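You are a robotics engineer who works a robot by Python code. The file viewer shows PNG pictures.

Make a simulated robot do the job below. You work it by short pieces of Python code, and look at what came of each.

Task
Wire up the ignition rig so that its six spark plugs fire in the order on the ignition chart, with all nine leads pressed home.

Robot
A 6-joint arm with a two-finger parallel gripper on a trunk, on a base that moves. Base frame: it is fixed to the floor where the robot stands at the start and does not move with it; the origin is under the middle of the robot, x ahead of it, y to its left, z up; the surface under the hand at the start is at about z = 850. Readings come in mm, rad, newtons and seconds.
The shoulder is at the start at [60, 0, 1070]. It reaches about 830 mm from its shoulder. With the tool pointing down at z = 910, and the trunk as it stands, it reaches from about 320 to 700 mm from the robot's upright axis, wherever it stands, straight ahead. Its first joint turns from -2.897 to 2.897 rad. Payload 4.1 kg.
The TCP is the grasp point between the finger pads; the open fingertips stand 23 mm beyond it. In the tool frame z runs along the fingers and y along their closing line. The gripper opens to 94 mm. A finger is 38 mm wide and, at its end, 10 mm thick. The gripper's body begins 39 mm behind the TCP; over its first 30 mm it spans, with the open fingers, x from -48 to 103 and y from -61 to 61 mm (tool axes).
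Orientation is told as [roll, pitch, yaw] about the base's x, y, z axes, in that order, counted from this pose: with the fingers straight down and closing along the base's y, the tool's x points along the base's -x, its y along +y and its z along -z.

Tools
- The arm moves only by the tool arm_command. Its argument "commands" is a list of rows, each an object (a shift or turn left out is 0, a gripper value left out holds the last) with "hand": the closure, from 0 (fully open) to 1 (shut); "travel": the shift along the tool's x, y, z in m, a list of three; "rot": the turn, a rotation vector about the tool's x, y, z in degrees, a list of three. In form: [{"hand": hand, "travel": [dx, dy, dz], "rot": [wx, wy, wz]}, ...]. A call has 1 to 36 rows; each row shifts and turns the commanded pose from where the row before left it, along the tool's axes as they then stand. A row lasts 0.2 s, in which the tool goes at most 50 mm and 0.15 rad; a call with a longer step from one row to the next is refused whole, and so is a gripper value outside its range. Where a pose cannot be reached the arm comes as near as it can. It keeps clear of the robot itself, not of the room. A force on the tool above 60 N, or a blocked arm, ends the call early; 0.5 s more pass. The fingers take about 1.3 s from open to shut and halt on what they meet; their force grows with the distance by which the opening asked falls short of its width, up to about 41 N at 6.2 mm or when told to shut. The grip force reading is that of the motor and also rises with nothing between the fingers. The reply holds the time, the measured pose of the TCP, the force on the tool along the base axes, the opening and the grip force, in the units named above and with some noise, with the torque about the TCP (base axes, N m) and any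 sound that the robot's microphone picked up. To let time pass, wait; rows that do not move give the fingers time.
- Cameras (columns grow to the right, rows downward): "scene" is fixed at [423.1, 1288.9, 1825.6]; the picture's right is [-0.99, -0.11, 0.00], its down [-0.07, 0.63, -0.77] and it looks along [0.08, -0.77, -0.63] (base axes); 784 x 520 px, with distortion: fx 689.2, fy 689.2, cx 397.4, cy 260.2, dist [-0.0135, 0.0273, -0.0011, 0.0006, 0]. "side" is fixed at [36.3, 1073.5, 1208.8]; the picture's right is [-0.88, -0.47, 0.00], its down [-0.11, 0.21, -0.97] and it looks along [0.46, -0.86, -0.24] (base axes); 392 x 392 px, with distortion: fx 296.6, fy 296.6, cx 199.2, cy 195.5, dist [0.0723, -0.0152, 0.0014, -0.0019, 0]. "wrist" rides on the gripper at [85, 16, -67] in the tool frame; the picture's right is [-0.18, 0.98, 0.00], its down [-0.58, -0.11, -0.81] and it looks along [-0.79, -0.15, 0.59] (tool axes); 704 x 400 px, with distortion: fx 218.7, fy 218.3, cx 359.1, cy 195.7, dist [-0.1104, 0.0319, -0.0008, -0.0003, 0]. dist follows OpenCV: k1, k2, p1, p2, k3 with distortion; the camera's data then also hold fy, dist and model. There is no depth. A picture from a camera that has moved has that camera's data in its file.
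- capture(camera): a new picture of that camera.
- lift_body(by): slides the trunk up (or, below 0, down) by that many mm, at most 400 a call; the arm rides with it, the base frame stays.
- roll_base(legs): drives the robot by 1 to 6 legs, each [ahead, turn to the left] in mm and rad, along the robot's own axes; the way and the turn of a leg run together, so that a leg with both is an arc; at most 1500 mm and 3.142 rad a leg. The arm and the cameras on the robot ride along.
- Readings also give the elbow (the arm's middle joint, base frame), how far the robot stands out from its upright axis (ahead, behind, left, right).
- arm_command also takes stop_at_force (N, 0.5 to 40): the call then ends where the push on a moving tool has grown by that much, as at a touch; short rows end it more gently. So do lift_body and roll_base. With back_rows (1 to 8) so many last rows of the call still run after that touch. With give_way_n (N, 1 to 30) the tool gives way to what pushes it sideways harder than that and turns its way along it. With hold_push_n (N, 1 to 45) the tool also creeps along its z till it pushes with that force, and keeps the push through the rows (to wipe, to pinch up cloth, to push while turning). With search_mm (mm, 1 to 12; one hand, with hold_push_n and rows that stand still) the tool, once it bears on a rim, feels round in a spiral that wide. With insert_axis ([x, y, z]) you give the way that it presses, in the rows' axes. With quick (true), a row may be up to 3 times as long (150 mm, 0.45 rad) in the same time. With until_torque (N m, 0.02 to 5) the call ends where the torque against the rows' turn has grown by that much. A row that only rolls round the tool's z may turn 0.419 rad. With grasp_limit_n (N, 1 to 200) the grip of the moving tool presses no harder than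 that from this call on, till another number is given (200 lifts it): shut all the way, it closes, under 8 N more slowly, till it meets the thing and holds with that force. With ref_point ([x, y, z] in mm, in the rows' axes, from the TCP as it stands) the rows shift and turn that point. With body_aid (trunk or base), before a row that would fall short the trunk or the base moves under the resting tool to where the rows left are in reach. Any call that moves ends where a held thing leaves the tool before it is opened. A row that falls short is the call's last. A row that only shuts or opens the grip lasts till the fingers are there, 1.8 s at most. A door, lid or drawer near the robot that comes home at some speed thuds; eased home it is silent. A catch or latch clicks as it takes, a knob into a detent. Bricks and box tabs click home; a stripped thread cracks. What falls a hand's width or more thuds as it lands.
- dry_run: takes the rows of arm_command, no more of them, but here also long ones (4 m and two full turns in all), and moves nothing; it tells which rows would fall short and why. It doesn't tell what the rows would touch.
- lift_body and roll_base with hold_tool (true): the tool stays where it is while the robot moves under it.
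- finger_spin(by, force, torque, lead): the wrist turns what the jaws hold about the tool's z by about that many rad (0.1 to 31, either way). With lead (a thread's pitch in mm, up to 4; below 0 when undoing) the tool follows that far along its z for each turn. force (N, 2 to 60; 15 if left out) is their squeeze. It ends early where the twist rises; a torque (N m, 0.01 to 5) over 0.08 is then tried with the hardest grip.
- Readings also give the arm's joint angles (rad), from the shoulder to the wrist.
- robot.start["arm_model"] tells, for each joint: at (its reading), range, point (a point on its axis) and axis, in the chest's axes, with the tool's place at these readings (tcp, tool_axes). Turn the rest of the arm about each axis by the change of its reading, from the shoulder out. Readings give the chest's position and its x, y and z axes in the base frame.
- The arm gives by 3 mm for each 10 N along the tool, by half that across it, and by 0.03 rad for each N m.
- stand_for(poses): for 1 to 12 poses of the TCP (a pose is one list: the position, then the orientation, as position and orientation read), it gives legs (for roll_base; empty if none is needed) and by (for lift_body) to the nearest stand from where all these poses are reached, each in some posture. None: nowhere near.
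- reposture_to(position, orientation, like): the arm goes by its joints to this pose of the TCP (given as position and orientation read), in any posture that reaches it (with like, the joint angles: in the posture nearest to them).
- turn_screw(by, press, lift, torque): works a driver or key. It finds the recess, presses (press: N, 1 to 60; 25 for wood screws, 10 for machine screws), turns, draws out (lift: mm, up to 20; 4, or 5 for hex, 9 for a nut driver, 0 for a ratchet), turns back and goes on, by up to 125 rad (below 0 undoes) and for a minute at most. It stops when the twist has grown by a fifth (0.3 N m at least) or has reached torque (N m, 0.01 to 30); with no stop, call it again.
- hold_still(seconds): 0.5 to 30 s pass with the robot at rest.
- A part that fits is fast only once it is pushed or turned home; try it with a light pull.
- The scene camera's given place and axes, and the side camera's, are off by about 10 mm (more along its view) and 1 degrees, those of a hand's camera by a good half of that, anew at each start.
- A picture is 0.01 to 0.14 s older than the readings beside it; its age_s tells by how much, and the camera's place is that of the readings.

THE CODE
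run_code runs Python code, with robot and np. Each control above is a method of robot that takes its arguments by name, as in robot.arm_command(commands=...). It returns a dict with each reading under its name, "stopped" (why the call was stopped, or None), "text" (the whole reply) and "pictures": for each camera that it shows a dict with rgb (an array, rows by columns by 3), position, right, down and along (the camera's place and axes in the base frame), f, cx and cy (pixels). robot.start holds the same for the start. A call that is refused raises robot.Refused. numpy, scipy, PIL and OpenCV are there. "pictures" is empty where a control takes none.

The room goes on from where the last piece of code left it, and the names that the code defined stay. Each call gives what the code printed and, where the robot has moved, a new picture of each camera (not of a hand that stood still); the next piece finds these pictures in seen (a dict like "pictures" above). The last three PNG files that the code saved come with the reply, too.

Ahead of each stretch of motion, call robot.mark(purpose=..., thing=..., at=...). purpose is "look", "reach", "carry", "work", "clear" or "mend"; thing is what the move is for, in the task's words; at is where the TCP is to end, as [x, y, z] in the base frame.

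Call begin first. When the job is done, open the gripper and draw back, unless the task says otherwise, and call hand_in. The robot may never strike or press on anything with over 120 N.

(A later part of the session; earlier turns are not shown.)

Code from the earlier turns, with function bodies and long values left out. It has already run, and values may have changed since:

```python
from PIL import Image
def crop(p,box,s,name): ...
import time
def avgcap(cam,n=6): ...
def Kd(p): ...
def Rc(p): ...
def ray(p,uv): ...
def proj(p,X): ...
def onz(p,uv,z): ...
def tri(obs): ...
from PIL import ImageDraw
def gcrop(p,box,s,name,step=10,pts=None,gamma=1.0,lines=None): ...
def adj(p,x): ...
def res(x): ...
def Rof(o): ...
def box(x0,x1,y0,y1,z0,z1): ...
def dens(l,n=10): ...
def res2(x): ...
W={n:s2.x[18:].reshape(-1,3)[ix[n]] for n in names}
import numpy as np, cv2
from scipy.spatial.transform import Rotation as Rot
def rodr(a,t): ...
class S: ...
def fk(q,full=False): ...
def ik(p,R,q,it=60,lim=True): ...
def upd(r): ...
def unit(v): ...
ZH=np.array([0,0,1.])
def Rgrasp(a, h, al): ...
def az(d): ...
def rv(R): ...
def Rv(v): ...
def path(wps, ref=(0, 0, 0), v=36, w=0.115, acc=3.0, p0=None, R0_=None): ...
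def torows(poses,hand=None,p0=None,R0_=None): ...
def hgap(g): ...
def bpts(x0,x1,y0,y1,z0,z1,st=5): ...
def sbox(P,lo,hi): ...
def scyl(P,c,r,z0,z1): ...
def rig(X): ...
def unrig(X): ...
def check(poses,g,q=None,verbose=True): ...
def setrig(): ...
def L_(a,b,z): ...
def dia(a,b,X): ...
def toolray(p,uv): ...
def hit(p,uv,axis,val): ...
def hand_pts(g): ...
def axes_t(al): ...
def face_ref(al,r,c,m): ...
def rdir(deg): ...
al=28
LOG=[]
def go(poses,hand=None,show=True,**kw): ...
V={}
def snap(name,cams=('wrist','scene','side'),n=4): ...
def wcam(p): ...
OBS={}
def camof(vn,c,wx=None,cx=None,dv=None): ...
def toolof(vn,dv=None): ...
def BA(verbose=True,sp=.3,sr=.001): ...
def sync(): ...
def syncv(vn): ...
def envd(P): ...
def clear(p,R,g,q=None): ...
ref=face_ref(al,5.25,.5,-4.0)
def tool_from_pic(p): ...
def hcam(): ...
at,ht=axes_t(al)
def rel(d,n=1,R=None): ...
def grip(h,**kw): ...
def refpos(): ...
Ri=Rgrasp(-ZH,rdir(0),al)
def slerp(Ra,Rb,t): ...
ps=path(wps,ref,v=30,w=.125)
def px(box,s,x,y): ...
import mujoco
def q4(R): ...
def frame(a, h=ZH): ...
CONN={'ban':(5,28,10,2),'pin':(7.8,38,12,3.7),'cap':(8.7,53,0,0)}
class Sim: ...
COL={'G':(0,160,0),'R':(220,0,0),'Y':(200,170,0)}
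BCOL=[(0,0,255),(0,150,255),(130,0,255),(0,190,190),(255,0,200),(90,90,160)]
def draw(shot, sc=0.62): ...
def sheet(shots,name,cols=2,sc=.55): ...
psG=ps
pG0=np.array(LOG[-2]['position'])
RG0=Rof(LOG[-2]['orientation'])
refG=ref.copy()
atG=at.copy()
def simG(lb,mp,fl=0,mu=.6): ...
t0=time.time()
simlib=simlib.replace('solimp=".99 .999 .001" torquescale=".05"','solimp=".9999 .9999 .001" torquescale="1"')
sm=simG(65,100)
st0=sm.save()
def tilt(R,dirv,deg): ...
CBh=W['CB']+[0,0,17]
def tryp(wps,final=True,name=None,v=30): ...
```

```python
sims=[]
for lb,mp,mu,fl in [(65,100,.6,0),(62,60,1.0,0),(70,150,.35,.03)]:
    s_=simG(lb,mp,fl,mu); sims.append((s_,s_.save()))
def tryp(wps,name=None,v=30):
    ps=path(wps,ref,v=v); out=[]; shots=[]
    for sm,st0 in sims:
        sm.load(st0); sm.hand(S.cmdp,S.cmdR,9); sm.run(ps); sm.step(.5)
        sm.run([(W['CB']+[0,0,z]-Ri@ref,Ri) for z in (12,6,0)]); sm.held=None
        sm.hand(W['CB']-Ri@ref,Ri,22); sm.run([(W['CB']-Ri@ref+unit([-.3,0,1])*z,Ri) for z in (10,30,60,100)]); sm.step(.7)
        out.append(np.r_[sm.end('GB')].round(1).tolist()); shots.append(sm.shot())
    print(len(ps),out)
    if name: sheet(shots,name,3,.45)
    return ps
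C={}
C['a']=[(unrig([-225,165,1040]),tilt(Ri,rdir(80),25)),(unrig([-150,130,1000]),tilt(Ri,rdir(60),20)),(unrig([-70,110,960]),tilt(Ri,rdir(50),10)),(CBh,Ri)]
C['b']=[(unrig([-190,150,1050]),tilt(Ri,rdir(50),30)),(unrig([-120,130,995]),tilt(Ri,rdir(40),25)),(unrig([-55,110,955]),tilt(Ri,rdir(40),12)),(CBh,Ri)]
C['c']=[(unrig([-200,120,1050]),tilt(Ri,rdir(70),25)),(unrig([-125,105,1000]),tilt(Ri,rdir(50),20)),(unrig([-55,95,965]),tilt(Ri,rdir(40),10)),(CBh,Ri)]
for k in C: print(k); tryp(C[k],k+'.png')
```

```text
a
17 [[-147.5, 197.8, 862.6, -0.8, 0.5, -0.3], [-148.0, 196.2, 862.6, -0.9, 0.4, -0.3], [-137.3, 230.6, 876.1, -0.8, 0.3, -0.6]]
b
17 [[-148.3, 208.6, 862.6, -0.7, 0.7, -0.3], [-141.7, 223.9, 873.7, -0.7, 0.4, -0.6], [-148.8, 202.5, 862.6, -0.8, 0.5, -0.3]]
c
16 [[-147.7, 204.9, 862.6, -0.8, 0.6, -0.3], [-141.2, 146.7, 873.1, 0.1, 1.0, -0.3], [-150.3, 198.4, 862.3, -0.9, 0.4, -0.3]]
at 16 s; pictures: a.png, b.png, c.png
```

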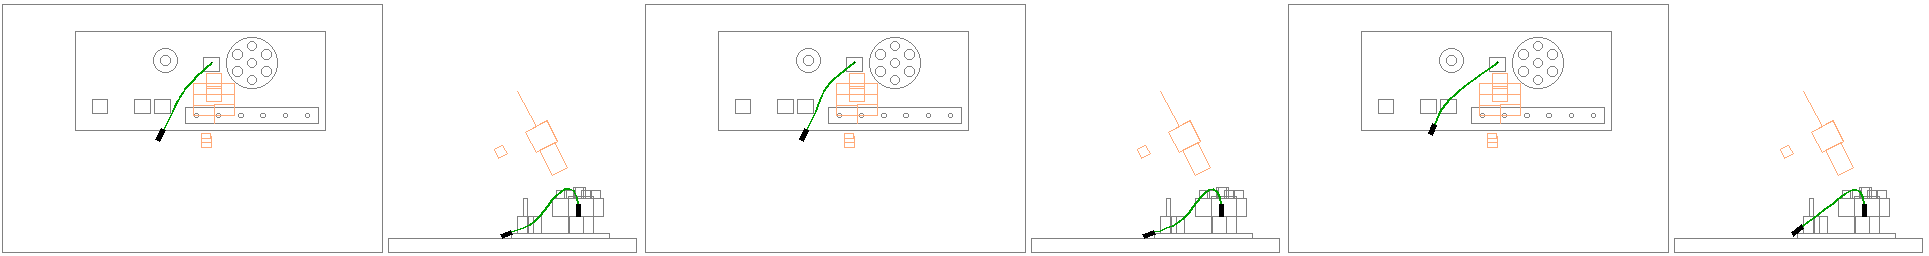

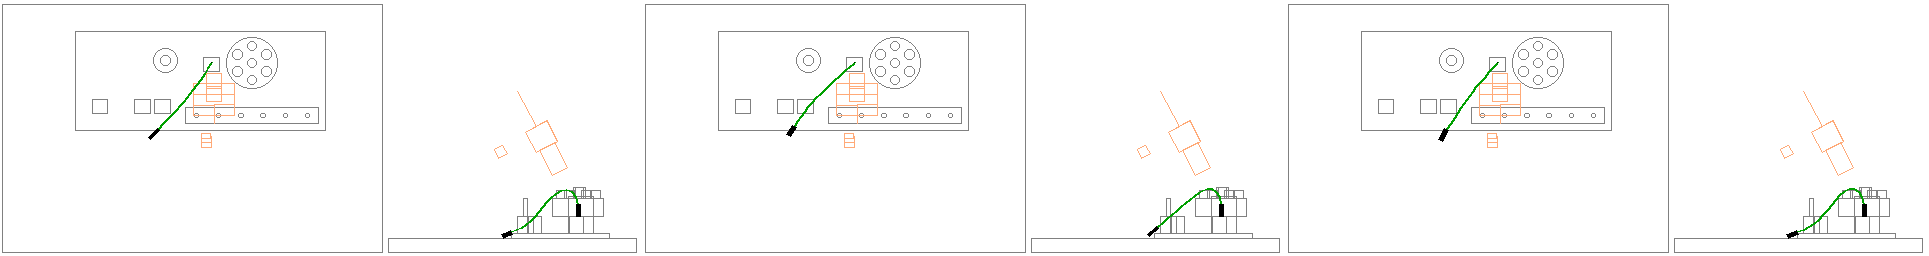

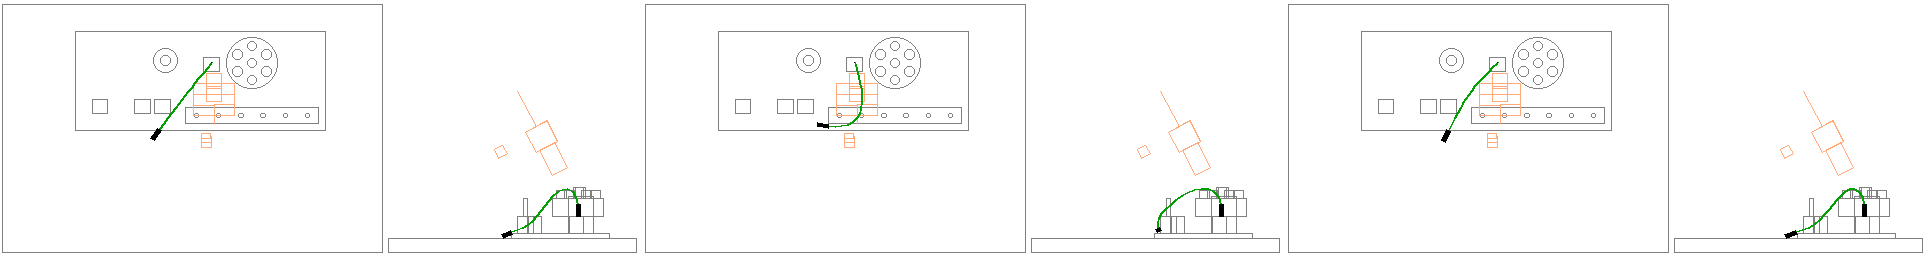

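```python
Ri=Rgrasp(-ZH,rdir(-2),al)
wp=C['a'][:-1]+[(W['CB']+[0,0,21],Ri)]
ps=path(wp,ref,v=28); Q,E,w=check(ps,9)
print(clear(W['CB']-Ri@ref,Ri,9))
if E<1 and min(x[0] for x in w.values())>5:
    r=go(ps); v=snap('5'); c=camof('5','wrist'); H=hcam()
    pts=np.r_[proj(c,np.array([W[k] for k in ['CB','CBt_np','CBt_nm','CBt_fp','CBb_np','CBb_nm','T1','T6']])),proj(H,np.array([ref+21*at]))]
    gcrop(c,(280,40,440,200),7,'a.png',pts=pts,gamma=.6); gcrop(v['scene'],(280,180,440,330),6,'b.png',step=0)
```

```text
rows 17 ikerr 0.0 max dq 0.16 qmin [-0.76  0.35  1.25 -0.96  0.55  0.58] qmax [-0.23  0.87  1.76 -0.31  1.14  1.31] end [-0.23  0.87  1.25 -0.31  0.58  0.58] {'finger': (15.2, 'cap', 16), 'body': (25.3, 'T1', 16), 'cam': (19.8, 'p1', 16), 'arm': (110.3, 'p1', 16)}
[(1.5, 'finger', 'CB'), (7.7, 'body', 'T1'), (11.4, 'cam', 'p1')]
t 19.8 p [697.8 118.9 943.3] err [ 2.25  0.51 -1.35] [-0.15  0.06 -0.16] F [-0.4  0.4 -1.3] M [0.01, 0.03, 0.0] gap 9.1 gf 40.8 q [-0.23  0.88  1.24 -0.31  0.59  0.58] cz 1070.9 | None ["joints allow a turn about the tool's z of: [2.443, -3.491]"]
at 20 s; pictures: scene, wrist, side, a.png, b.png
```

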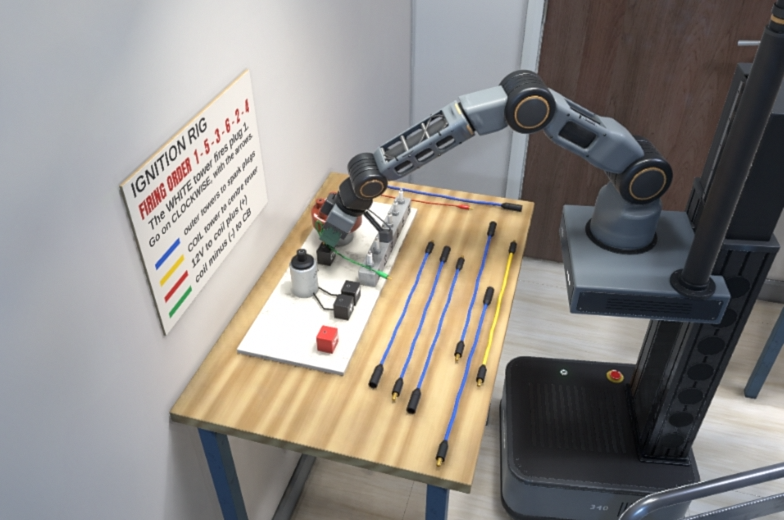

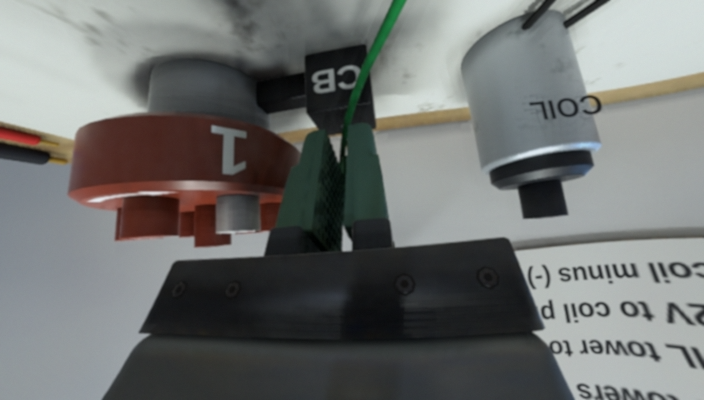

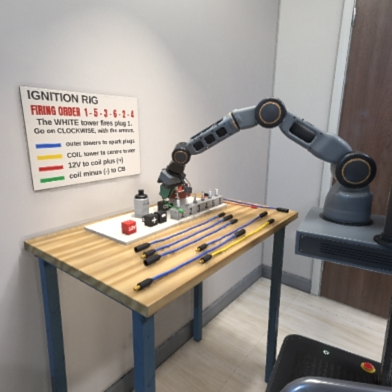

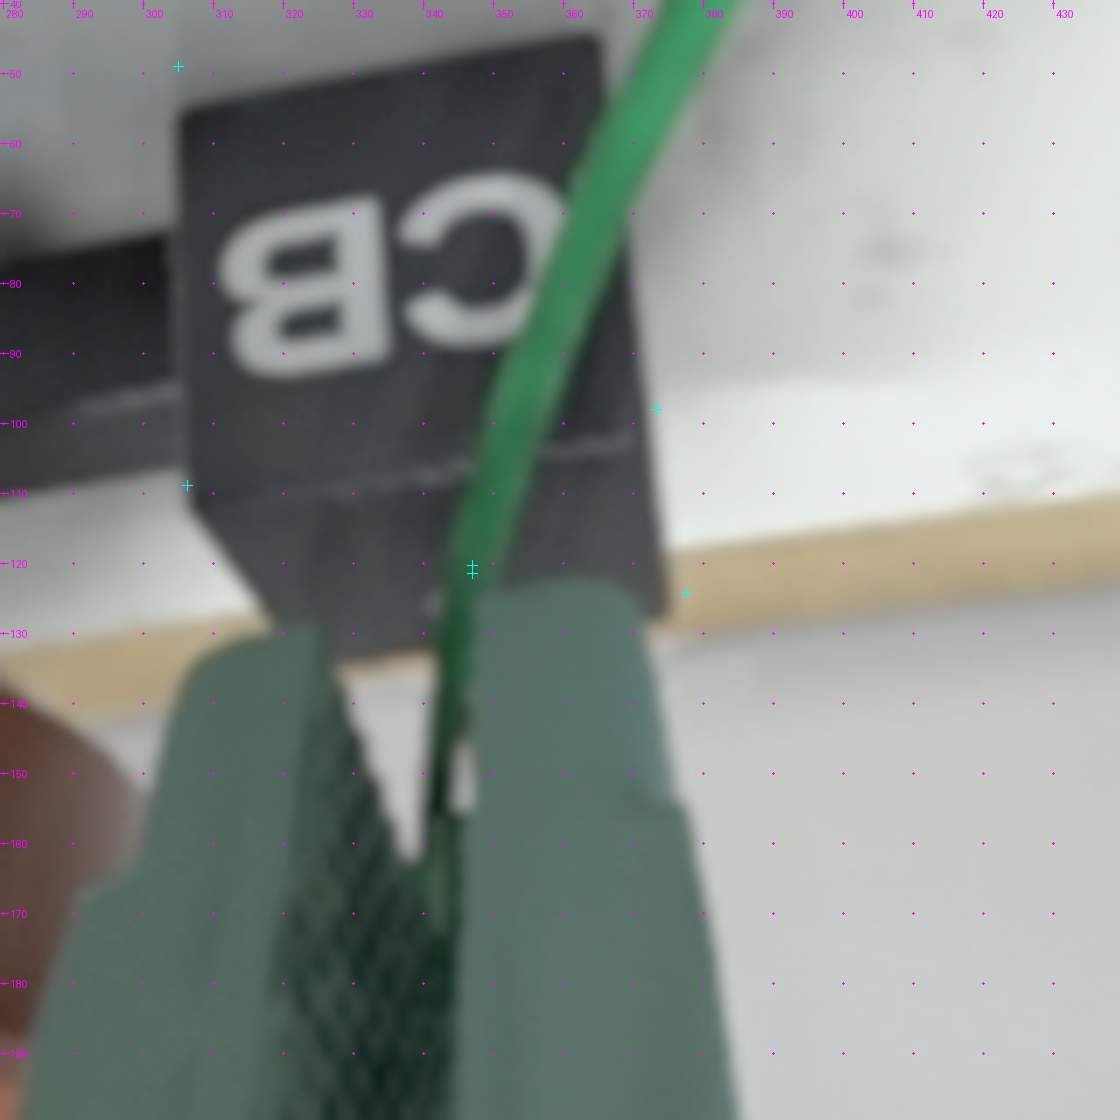

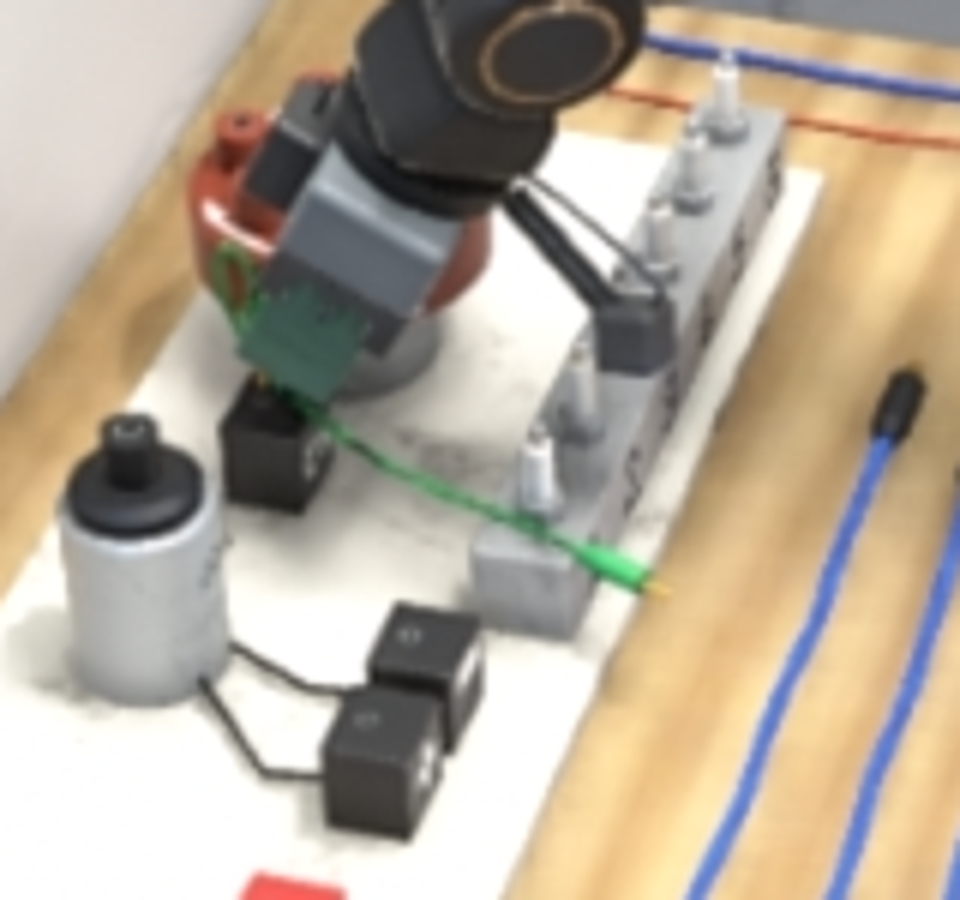

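```python
v=snap('5',n=10); sc=camof('5','scene'); sd=camof('5','side'); c=camof('5','wrist')
gcrop(sc,(305,210,400,290),12,'a.png',step=10,gamma=.7); gcrop(sd,(145,175,205,225),18,'b.png',step=5,gamma=.7); gcrop(c,(315,95,375,215),9,'c.png',gamma=.45,step=10)
```

```text
at 20 s; pictures: a.png, b.png, c.png
```

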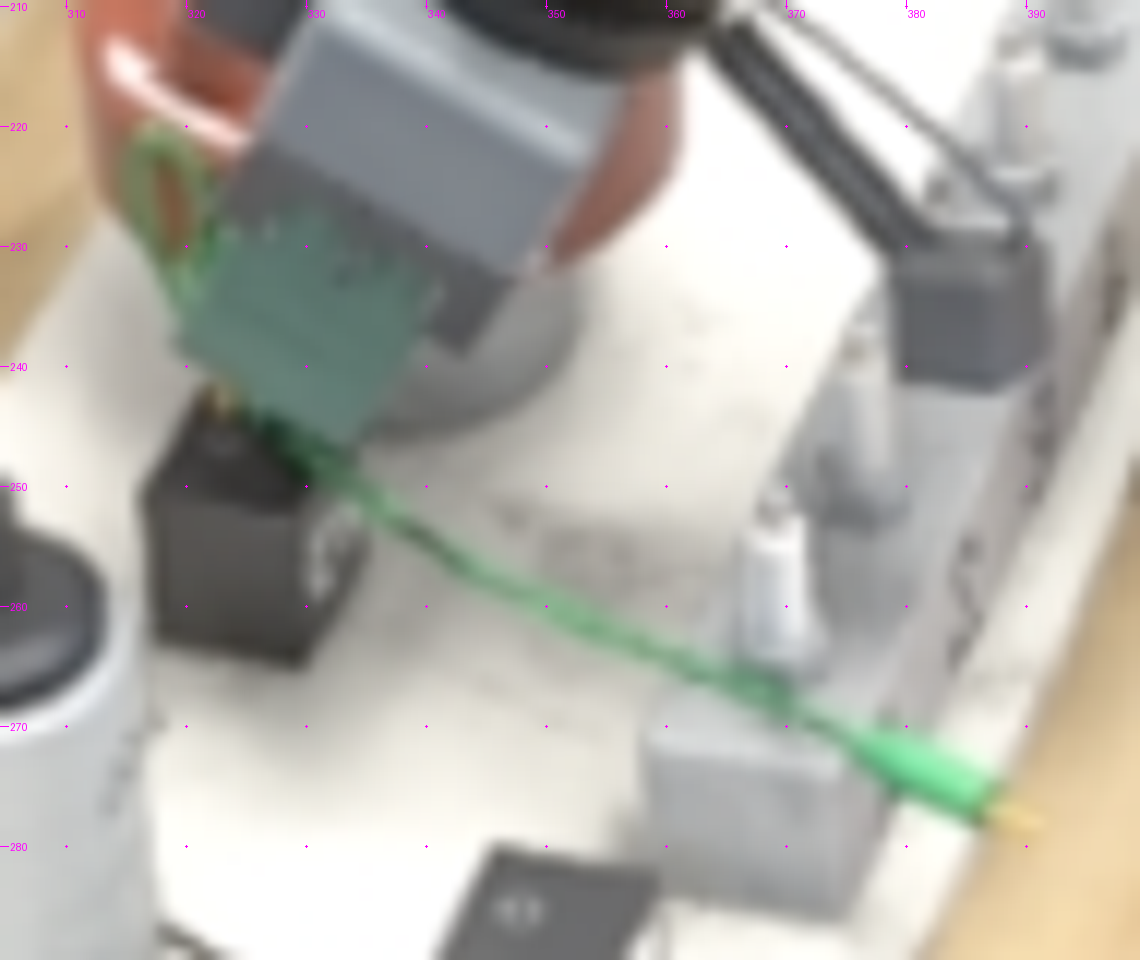

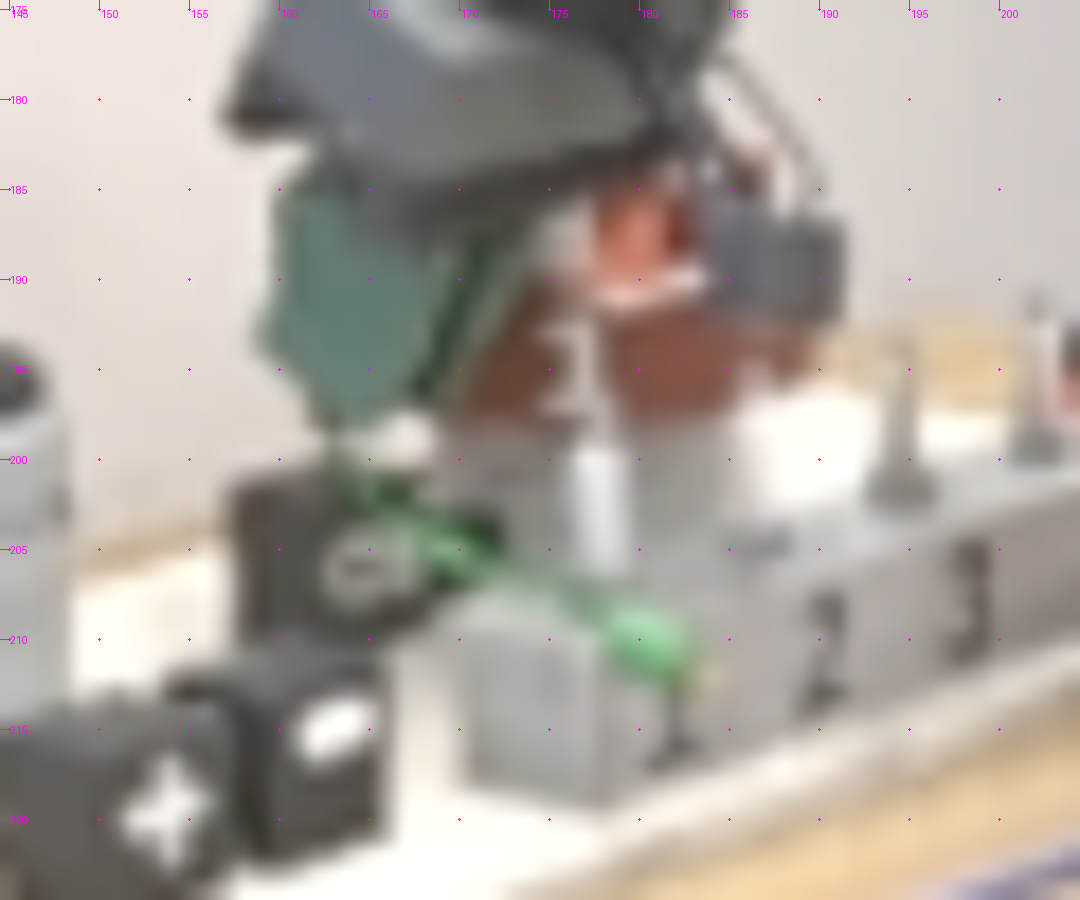

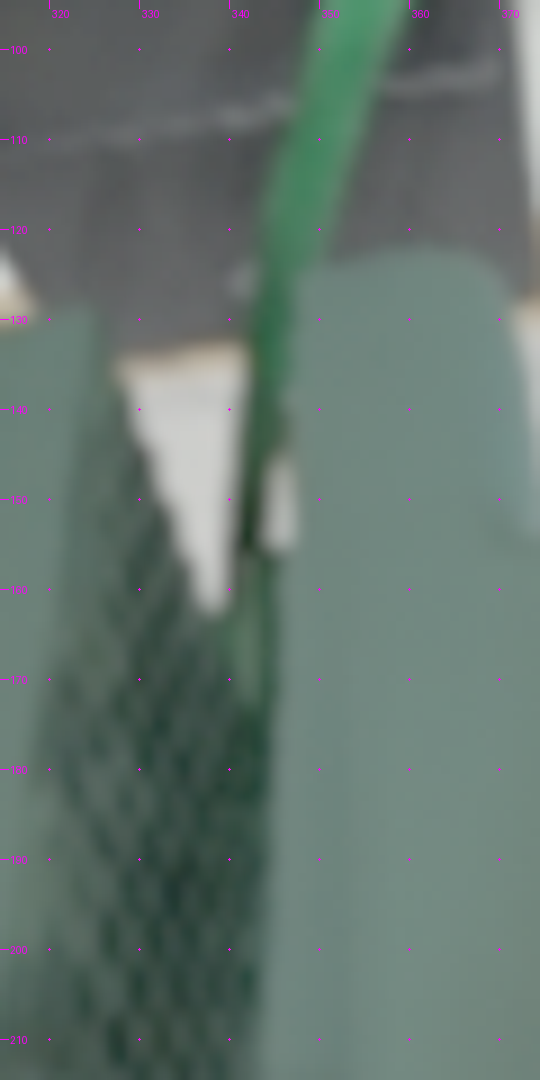

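```python
X,e=tri([(sc,(382,274)),(sd,(180.6,210.2))]); print('free plug',rig(X),e, rig(tri([(sc,(391,278.2)),(sd,(184.3,212.3))])[0]))
simlib=simlib.replace("def __init__(s,leads,mu=.6,seg=18,fl=0.):","def __init__(s,leads,mu=.6,seg=18,fl=0.,dm=.08):").replace('damping="{k*.08}"','damping="{k*dm}"')
exec(simlib)
psG2=ps
def simG(lb,mp,fl=0,mu=.6,dm=.08,seg=16):
    sm=Sim({'G':dict(P=[(-178,80,855),(-179.5,-157,855)],ends=('ban','ban'),r=1.6,lb=lb,mp=mp,rho=.03)},seg=seg,fl=fl,mu=mu,dm=dm)
    sm.hand(pG0,RG0,9); sm.grab('GA',refG-28*atG,atG); sm.run(psG); sm.step(1.2); a=sm.line('G')[1][1].mean(0)
    sm.run(psG2); sm.step(1); print(lb,mp,fl,mu,dm,a,sm.line('G')[1][1].mean(0),sm.end('GB')[1]); return sm
sims=[]
for pr in [(62,100,0,.6,.3),(60,100,0,.6,1.0),(55,100,.1,.6,.1),(50,100,.25,.6,.1),(50,100,0,.6,2.),(55,100,.1,1,.5)]:
    s_=simG(*pr); sims.append((s_,s_.save()))
sheet([s_.shot() for s_,_ in sims],'a.png',2,.55)
```

```text
free plug [-152.01  149.3   902.62] [array([-0. ,  0.1]), array([ 0., -0.])] [-172.95  153.8   899.89]
62 100 0 0.6 0.3 [-174.3   182.12  912.96] [-140.45  154.75  866.  ] [-0.97 -0.22 -0.  ]
60 100 0 0.6 1.0 [-173.    190.41  910.  ] [-144.83  139.03  898.51] [-0.98  0.16 -0.08]
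55 100 0.1 0.6 0.1 [-185.68  187.91  902.63] [-161.33  179.57  863.78] [-0.8  -0.35 -0.49]
50 100 0.25 0.6 0.1 [-192.34  193.87  895.71] [-171.66  171.13  858.19] [-0.98 -0.08 -0.2 ]
50 100 0 0.6 2.0 [-183.1   200.25  896.31] [-155.07  142.52  890.95] [-0.89  0.18 -0.42]
55 100 0.1 1 0.5 [-182.8   190.37  902.7 ] [-158.    150.53  863.07] [-0.99 -0.03 -0.16]
at 20 s; pictures: a.png
```

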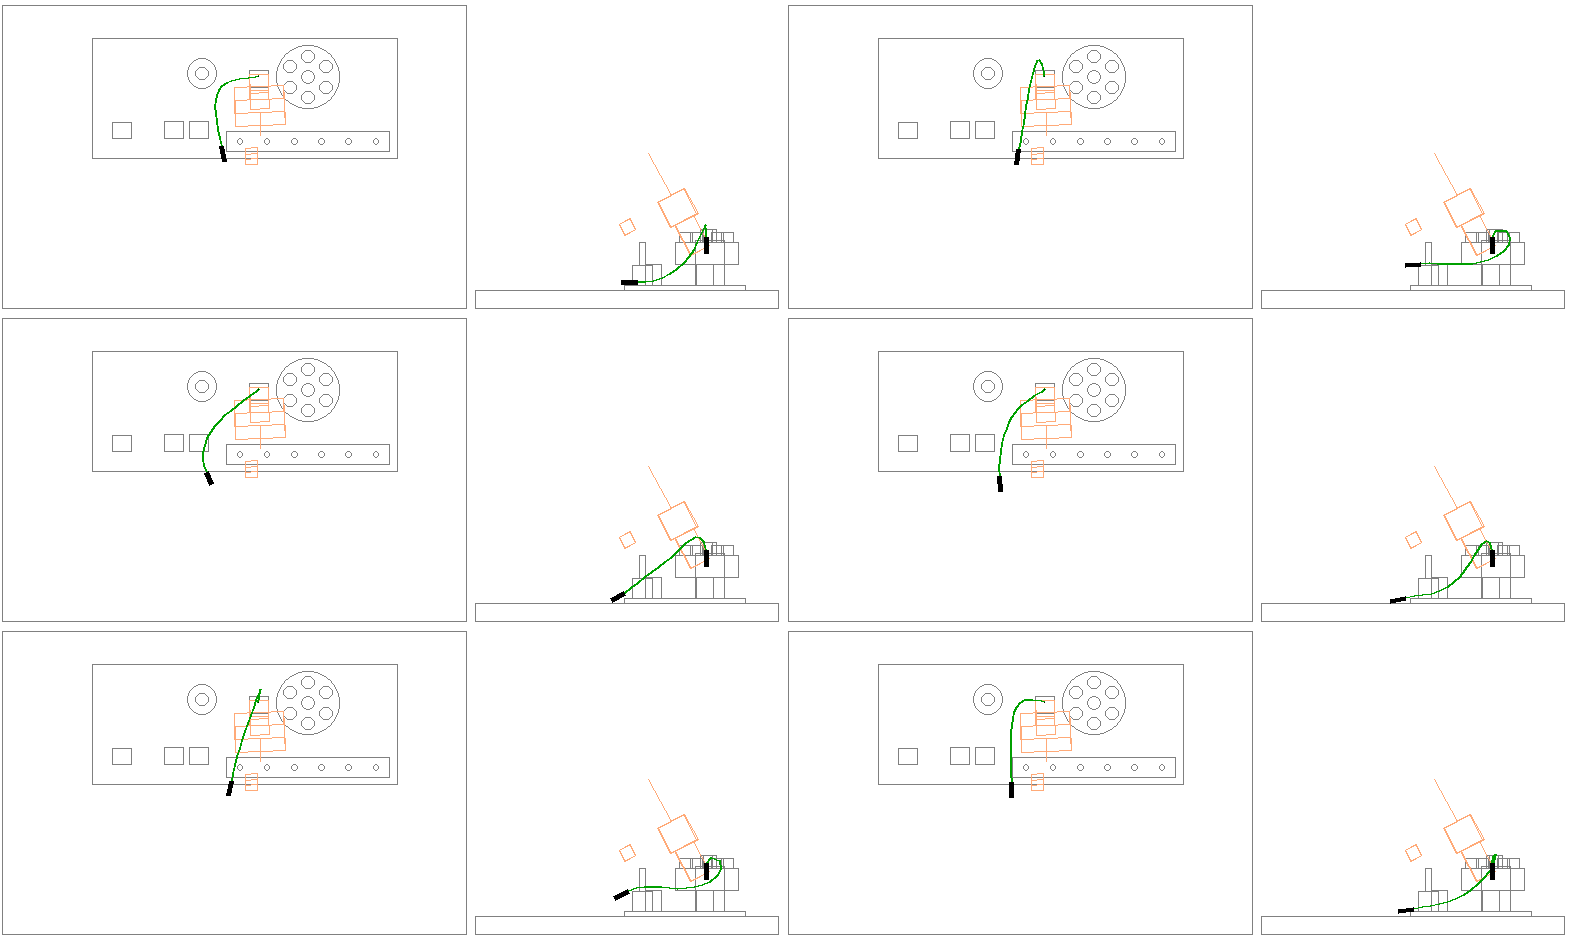

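```python
sync()
Rm_=tilt(Ri,S.u,16)
tgt=unrig([-42,84,942])
ps=path([(tgt,Rm_)],ref,v=16,w=.07,acc=2); Q,E,w=check(ps,9)
if E<1 and min(x[0] for x in w.values())>5:
    robot.mark(purpose='mend',thing='green lead',at=ps[-1][0].tolist())
    r=go(ps); v=snap('6'); c=camof('6','wrist')
    gcrop(c,(280,40,440,200),5,'a.png',gamma=.6); gcrop(v['scene'],(305,200,405,290),10,'b.png',step=0,gamma=.7)
```

```text
rows 6 ikerr 0.0 max dq 0.09 qmin [-0.23  0.84  1.16 -0.29  0.61  0.39] qmax [-0.21  0.87  1.23 -0.08  0.94  0.56] end [-0.21  0.84  1.16 -0.08  0.94  0.39] {'finger': (15.8, 'cap', 0), 'body': (26.2, 'T1', 0), 'cam': (21.3, 'p1', 0), 'arm': (112.5, 'p1', 0)}
t 21.6 p [659.6 116.5 974. ] err [-1.29 -2.22  1.46] [-0.17 -0.06 -0.09] F [-0.3  0.8  0.2] M [0.0, 0.03, 0.01] gap 9.1 gf 41.4 q [-0.21  0.83  1.17 -0.08  0.94  0.39] cz 1070.9 | None ["joints allow a turn about the tool's z of: [2.618, -3.316]"]
at 22 s; pictures: scene, wrist, side, a.png, b.png
```

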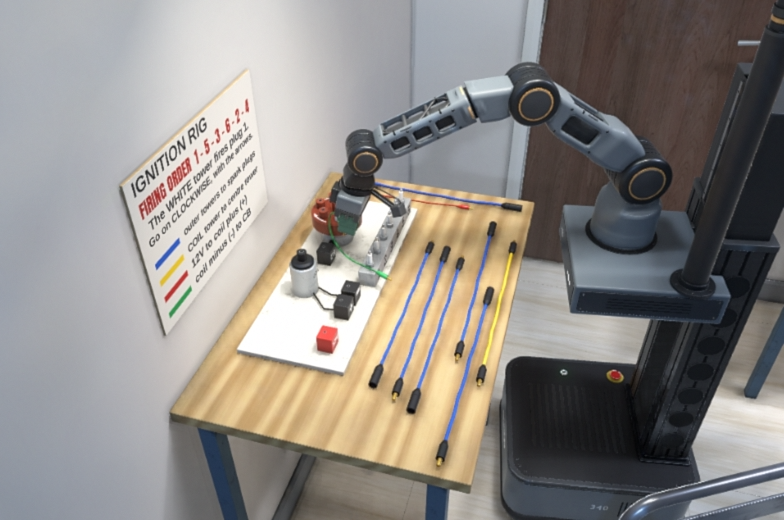

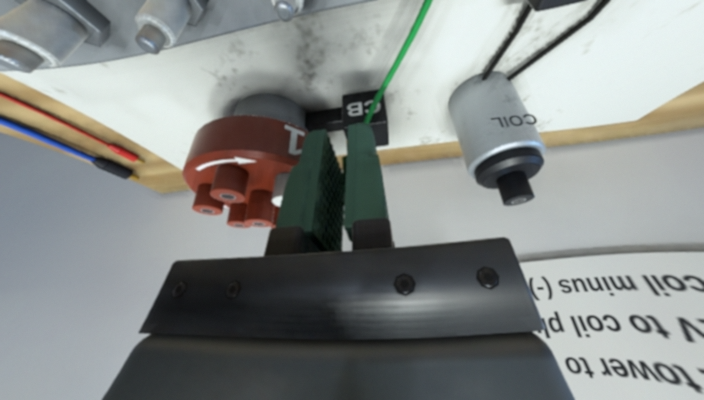

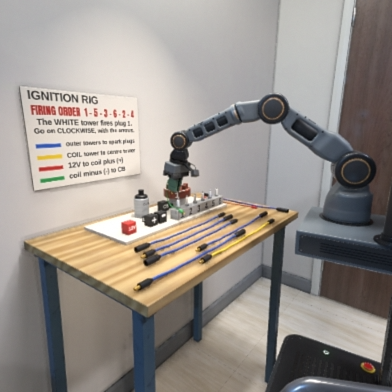

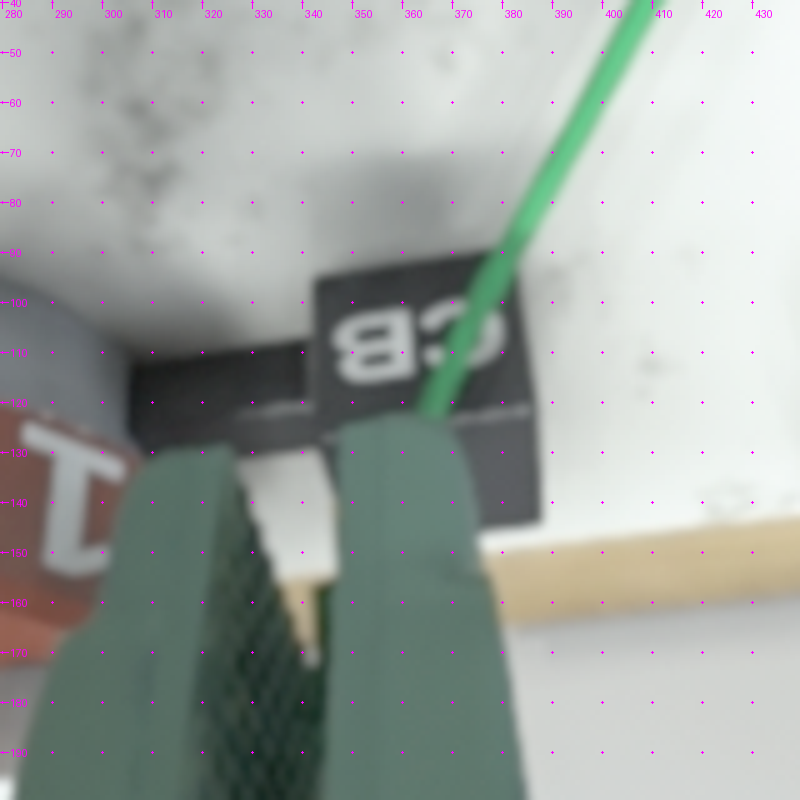

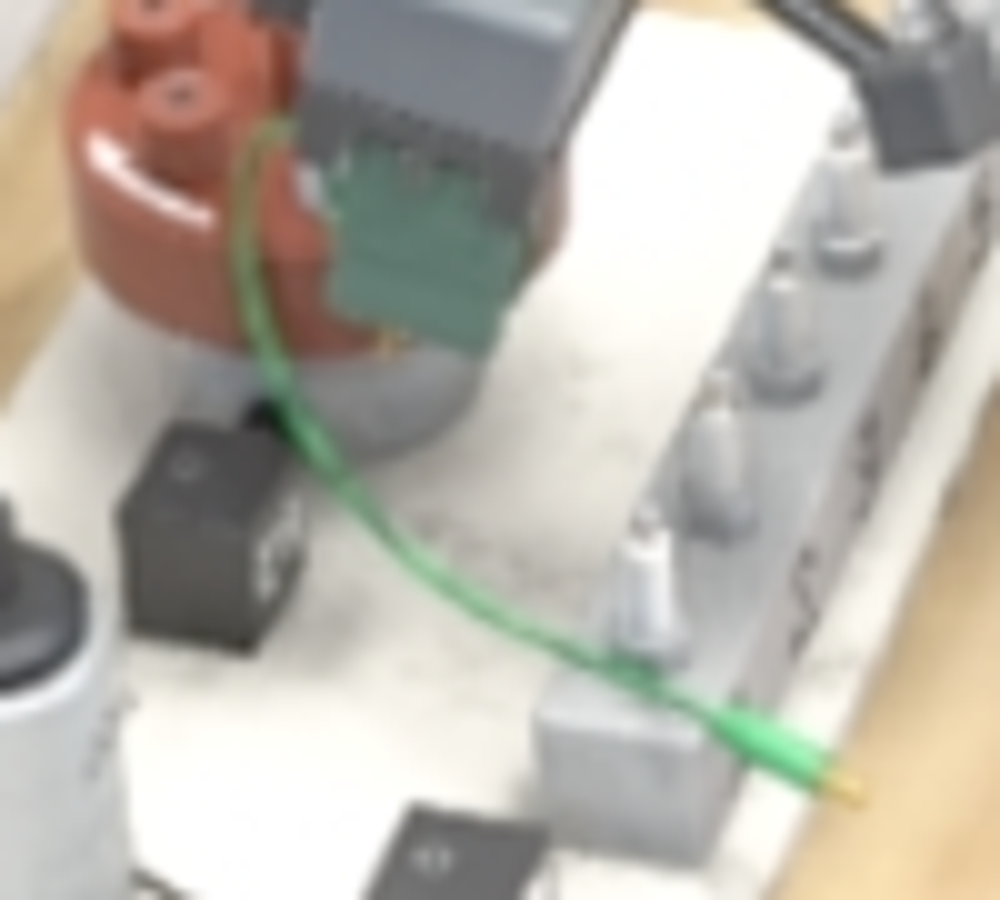

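```python
OBS[('5','wrist')]={'CBb_nm':(305.3,55.3),'CBb_np':(365.2,44.2),'CBt_nm':(306,112.3),'CBt_np':(372,102),'CBt_fp':(375.3,129.2)}
OBS[('6','wrist')]={'CBb_nm':(342.3,94.7),'CBt_nm':(342.7,127.3),'CBt_np':(386.5,121.2),'CBt_fp':(388,144.2)}
sync()
wp=[(unrig([-20,83,930]),tilt(Ri,S.v,18)),(unrig([-3,87,921]),tilt(Ri,S.v,12)),(W['CB']+[0,0,18],Ri)]
ps=path(wp,ref,v=14,w=.08,acc=2); Q,E,w=check(ps,9)
if E<1 and min(x[0] for x in w.values())>5:
    robot.mark(purpose='carry',thing='green lead',at=(W['CB']-Ri@ref).tolist())
    r=go(ps); v=snap('7'); c=camof('7','wrist')
    gcrop(c,(280,40,440,200),7,'a.png',gamma=.6); gcrop(v['scene'],(305,200,405,290),10,'b.png',step=0,gamma=.7)
    c6=camof('6','wrist'); gcrop(c6,(180,150,540,235),4,'c.png',gamma=.7,pts=proj(c6,np.array([W[k] for k in ['T6','T5','T4','TC','coil']])))
```

```text
rows 12 ikerr 0.0 max dq 0.11 qmin [-0.32  0.82  1.17 -0.65  0.58  0.4 ] qmax [-0.22  0.91  1.25 -0.1   0.93  0.77] end [-0.23  0.87  1.25 -0.31  0.58  0.58] {'finger': (14.6, 'cap', 11), 'body': (22.7, 'T1', 11), 'cam': (16.4, 'p1', 9), 'arm': (103.8, 'p1', 7)}
t 24.7 p [694.5 118.4 942.1] err [-1.05  0.01  0.45] [0.11 0.08 0.43] F [-0.9 -0.6 -0.1] M [0.05, 0.02, 0.02] gap 9.1 gf 41.5 q [-0.23  0.87  1.25 -0.3   0.58  0.57] cz 1070.9 | None ["joints allow a turn about the tool's z of: [2.443, -3.491]"]
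at 25 s; pictures: scene, wrist, side, a.png, b.png, c.png
```

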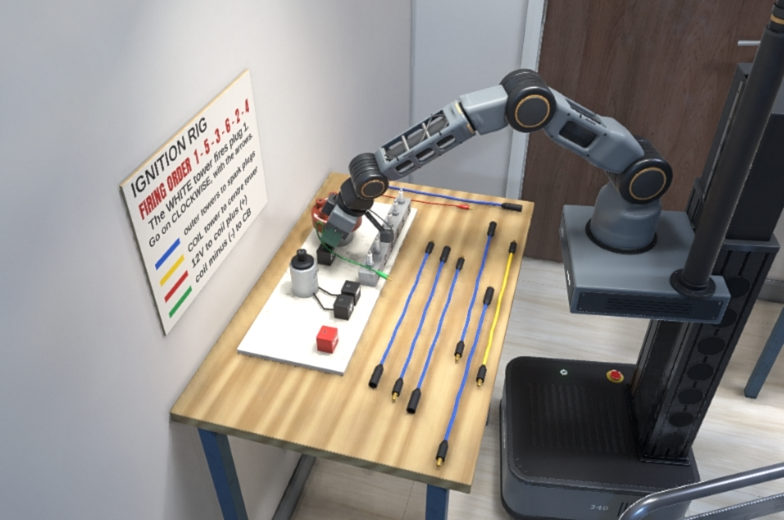

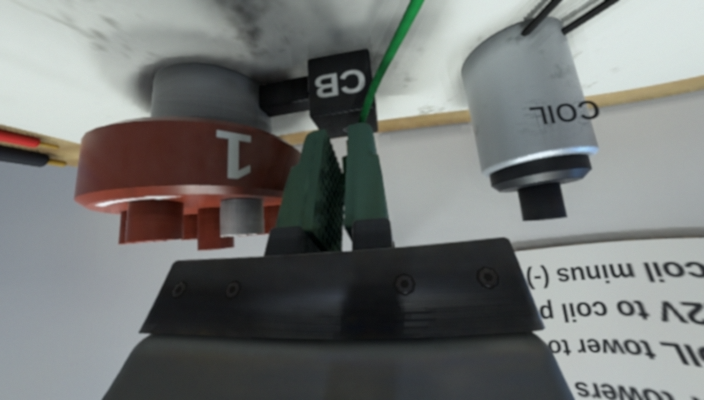

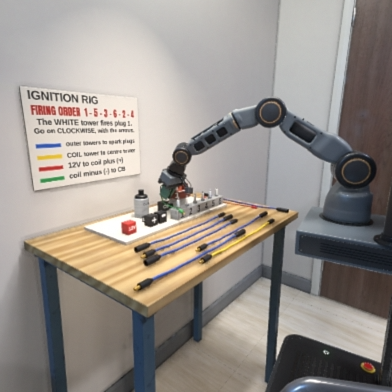

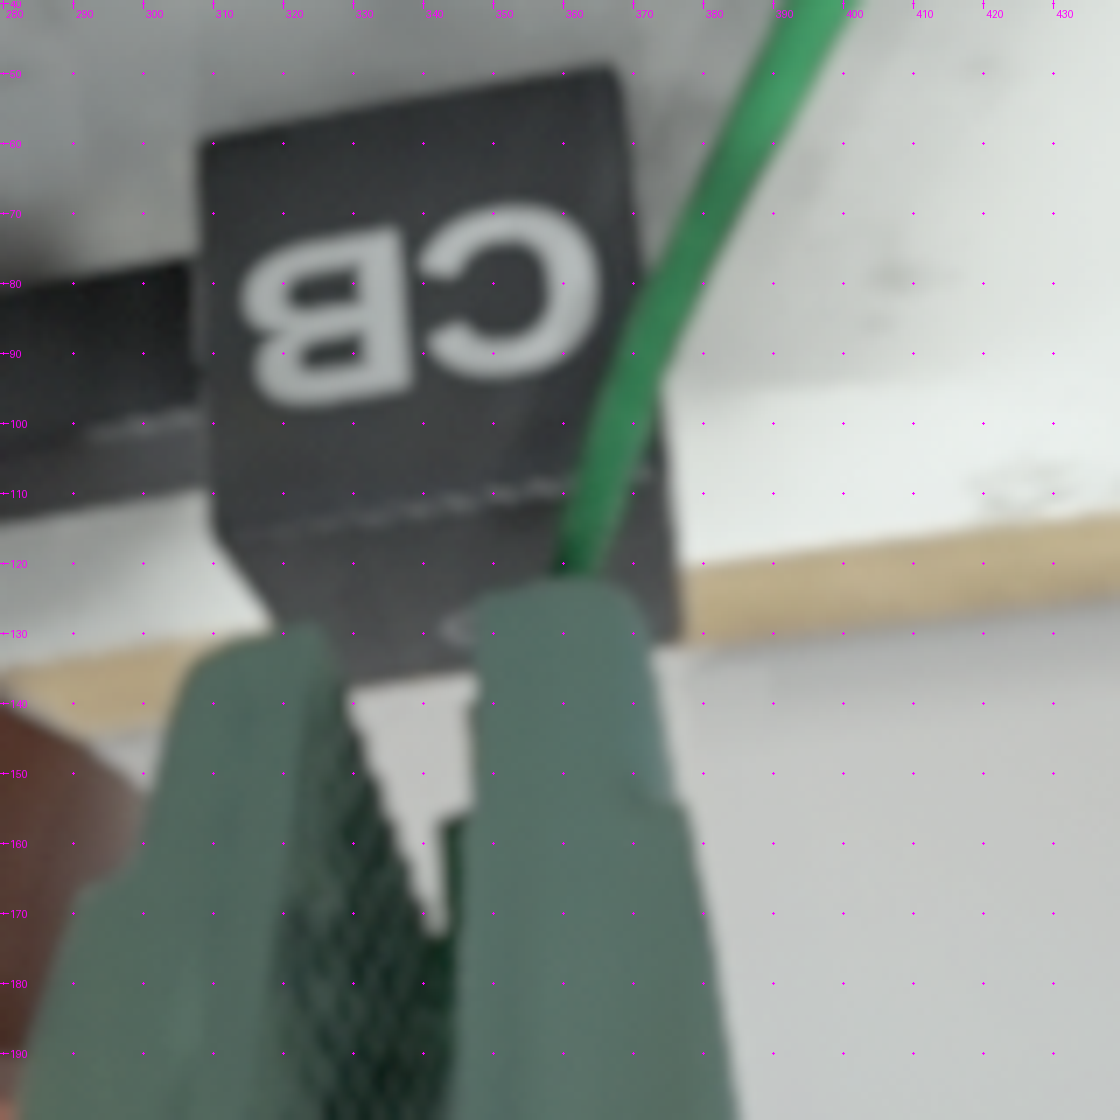

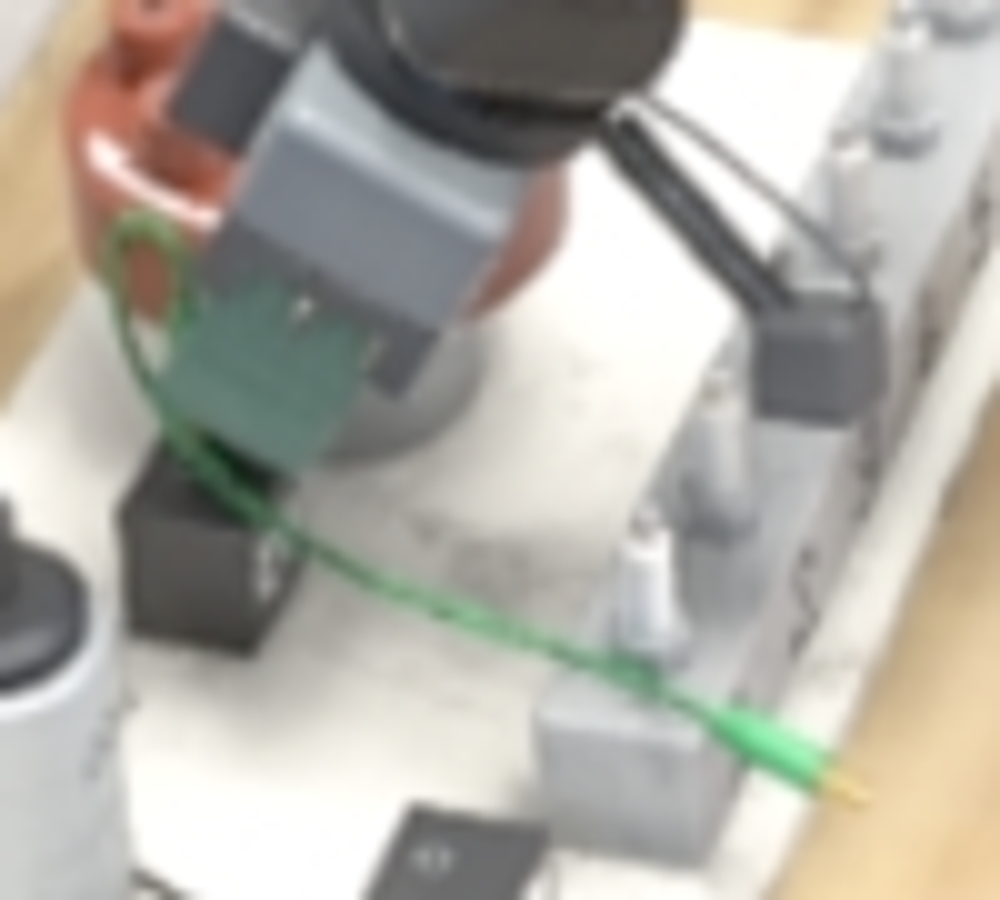

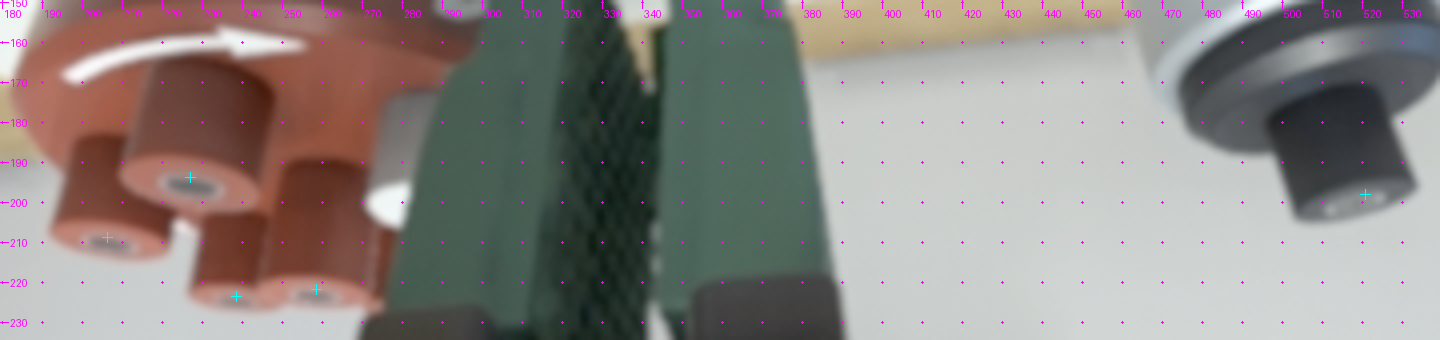

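```python
OBS[('6','wrist')].update({'T6':(226.6,196),'T5':(206.3,210.2),'T4':(238.5,224),'TC':(258.5,223.3),'coil':(518.3,199.8)})
OBS[('7','wrist')]={'CBb_nm':(307.8,59.5),'CBb_np':(367.7,48.3),'CBt_nm':(309.5,116.7),'CBt_np':(375.3,106.3),'CBt_fp':(377.7,131.5),'CB':(348.3,128.8,1)}
BA(sp=1.3,sr=.002)
def offs(vn,name,ref,al):
    p,R=toolof(vn); T=R.T@(W[name]-p)-ref; at,ht=axes_t(al); print(name,'along %.2f  toward hand %.2f  y %.2f'%(T@at,T@ht,T[1]),'| tool(fit)-reading',p-V[vn]['p']); return T
offs('7','CB',ref,al)
for n in ['CB','CBt_np','CBt_nm','CBt_fp','b_pn','T1','TC','coil']: print(n,W[n],rig(W[n]))
```

```text
cost 87.0 n 676 wx [ 5.51 -1.68 10.9  -0.18  0.1   0.13] cam in tool [ 76.12  20.79 -58.91]
('0', 'scene') {'CBt_np': [-1.6, 0.2]}
('0', 'side') {}
('0', 'wrist') {'rt_np': [-1.3, 0.5]}
('1', 'wrist') {'CBt_nm': [-0.6, -1.7], 'CB': [1.1, 1.5], 'n2d': [0.0, 1.2], 'Gface': [-3.9, 1.6]}
('2', 'wrist') {'p2': [-1.9, 0.4], 'B4pinn': [-1.5, 0.6], 'B5capn': [-1.5, 0.9], 'Ypn': [-2.2, 0.3]}
('4', 'wrist') {'Rf': [1.2, 0.0]}
('5', 'wrist') {}
('6', 'wrist') {}
('7', 'wrist') {'CB': [0.2, -1.2]}
F ('0', 'wrist') [[0.2, -0.3], [1.2, 1.2], [-1.1, -0.1], [-1.5, -1.2]]
F ('0', 'scene') [[0.3, -0.3], [0.1, -0.4], [0.3, -0.0]]
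F ('0', 'side') [[0.7, -0.1], [0.5, -0.3], [-0.2, -0.1]]
F ('1', 'wrist') [[0.9, -0.5], [1.6, 1.7], [-1.0, -0.1]]
F ('1', 'scene') [[-0.4, -0.5], [-0.4, -0.6], [0.2, -0.2]]
{'0': [1.6, -0.67, -0.2, -0.02, -0.02, -0.09], '1': [0.15, -1.59, 0.22, -0.06, 0.17, 0.02], '2': [0.64, 0.02, 0.33, -0.01, -0.07, -0.01], '4': [-0.44, 0.51, 0.04, 0.06, 0.02, 0.1], '5': [-1.29, 0.7, -0.54, -0.0, 0.07, 0.02], '6': [-0.51, 0.99, -0.06, 0.0, -0.01, 0.01], '7': [-0.36, -0.06, -0.2, 0.03, 0.02, -0.02]}
CB along 17.69  toward hand -1.53  y 0.36 | tool(fit)-reading [ 1.19 -1.36 -0.81]
CB [719.77 114.34 898.3 ] [  0.46  89.36 898.3 ]
CBt_np [704.39 133.93 898.13] [-17.96 106.13 898.13]
CBt_nm [698.75 100.07 898.18] [-17.88  71.8  898.18]
CBt_fp [733.46 129.07 898.27] [ 11.51 106.18 898.27]
b_pn [622.93 438.96 861.46] [-149.09  393.33  861.46]
T1 [691.17  61.74 957.05] [-18.98  32.73 957.05]
TC [704.43  26.3  964.01] [  0.     0.   964.01]
coil [742.13 216.23 963.37] [  5.55 193.56 963.37]
at 25 s; pictures: none, as the robot has not moved
```

```python
sync(); T=offs('7','CB',ref,al)
lat=S.R@(T-at*(T@at)); dn=S.R@at
r=go([(S.p+lat*.7+dn*2.5,S.R),(S.p+lat+dn*5.0,S.R)])
pre=S.p.copy()
def press(al,F=18,srch=4,n=3):
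    at,_=axes_t(al); p0=S.p.copy()
    r=robot.arm_command(commands=[{}]*n,hold_push_n=F,search_mm=srch,insert_axis=at.tolist()); upd(r); LOG.append(r); sync()
    print('moved',(S.p-p0)@S.Rr,'F',S.F@S.Rr,'M',r['moment'],'gap',S.gap,'t',r['t']); print('\n'.join(l for l in r['text'].split('\n') if l.split(':')[0] not in ('elbow','robot x, y, heading','stands out','chest position','chest axes','position','orientation','joint angles','t','wrist_force','moment','finger_gap','gripper_force','trunk travel left (down, up)')))
    return r
robot.mark(purpose='work',thing='green lead',at=(W['CB']-Ri@ref).tolist())
r=press(al)
print('from hover',(S.p-V['7']['p'])@S.Rr)
v=snap('8'); gcrop(v['wrist'],(290,60,410,200),7,'a.png',gamma=.5); gcrop(v['scene'],(305,200,405,290),8,'b.png',step=0,gamma=.7)
```

```text
CB along 17.69  toward hand -1.53  y 0.36 | tool(fit)-reading [ 1.19 -1.36 -0.81]
t 25.5 p [696.8 117.9 936.1] err [ 0.74 -0.67 -1.  ] [-0.05  0.01 -0.03] F [-0.9  0.9  0.1] M [-0.01, -0.01, 0.03] gap 9.1 gf 40.8 q [-0.23  0.89  1.24 -0.3   0.58  0.57] cz 1070.9 | None ["joints allow a turn about the tool's z of: [2.443, -3.491]"]
moved [ -1.02   0.64 -10.  ] F [-2.63 -1.86  3.5 ] M [0.08, 0.14, 0.04] gap 9.1 t 36.3
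mean force: [-0.92, -0.43, 8.26]
joints allow a turn about the tool's z of: [2.269, -3.665]
the tool went since the first touch: [-1.2, 1.1, -2.8]
stopped in row 3: it sank and bears again, or is held from two sides; the commanded pose is now the measured one
from hover [  1.33   0.53 -16.  ]
at 36 s; pictures: scene, wrist, side, a.png, b.png
```

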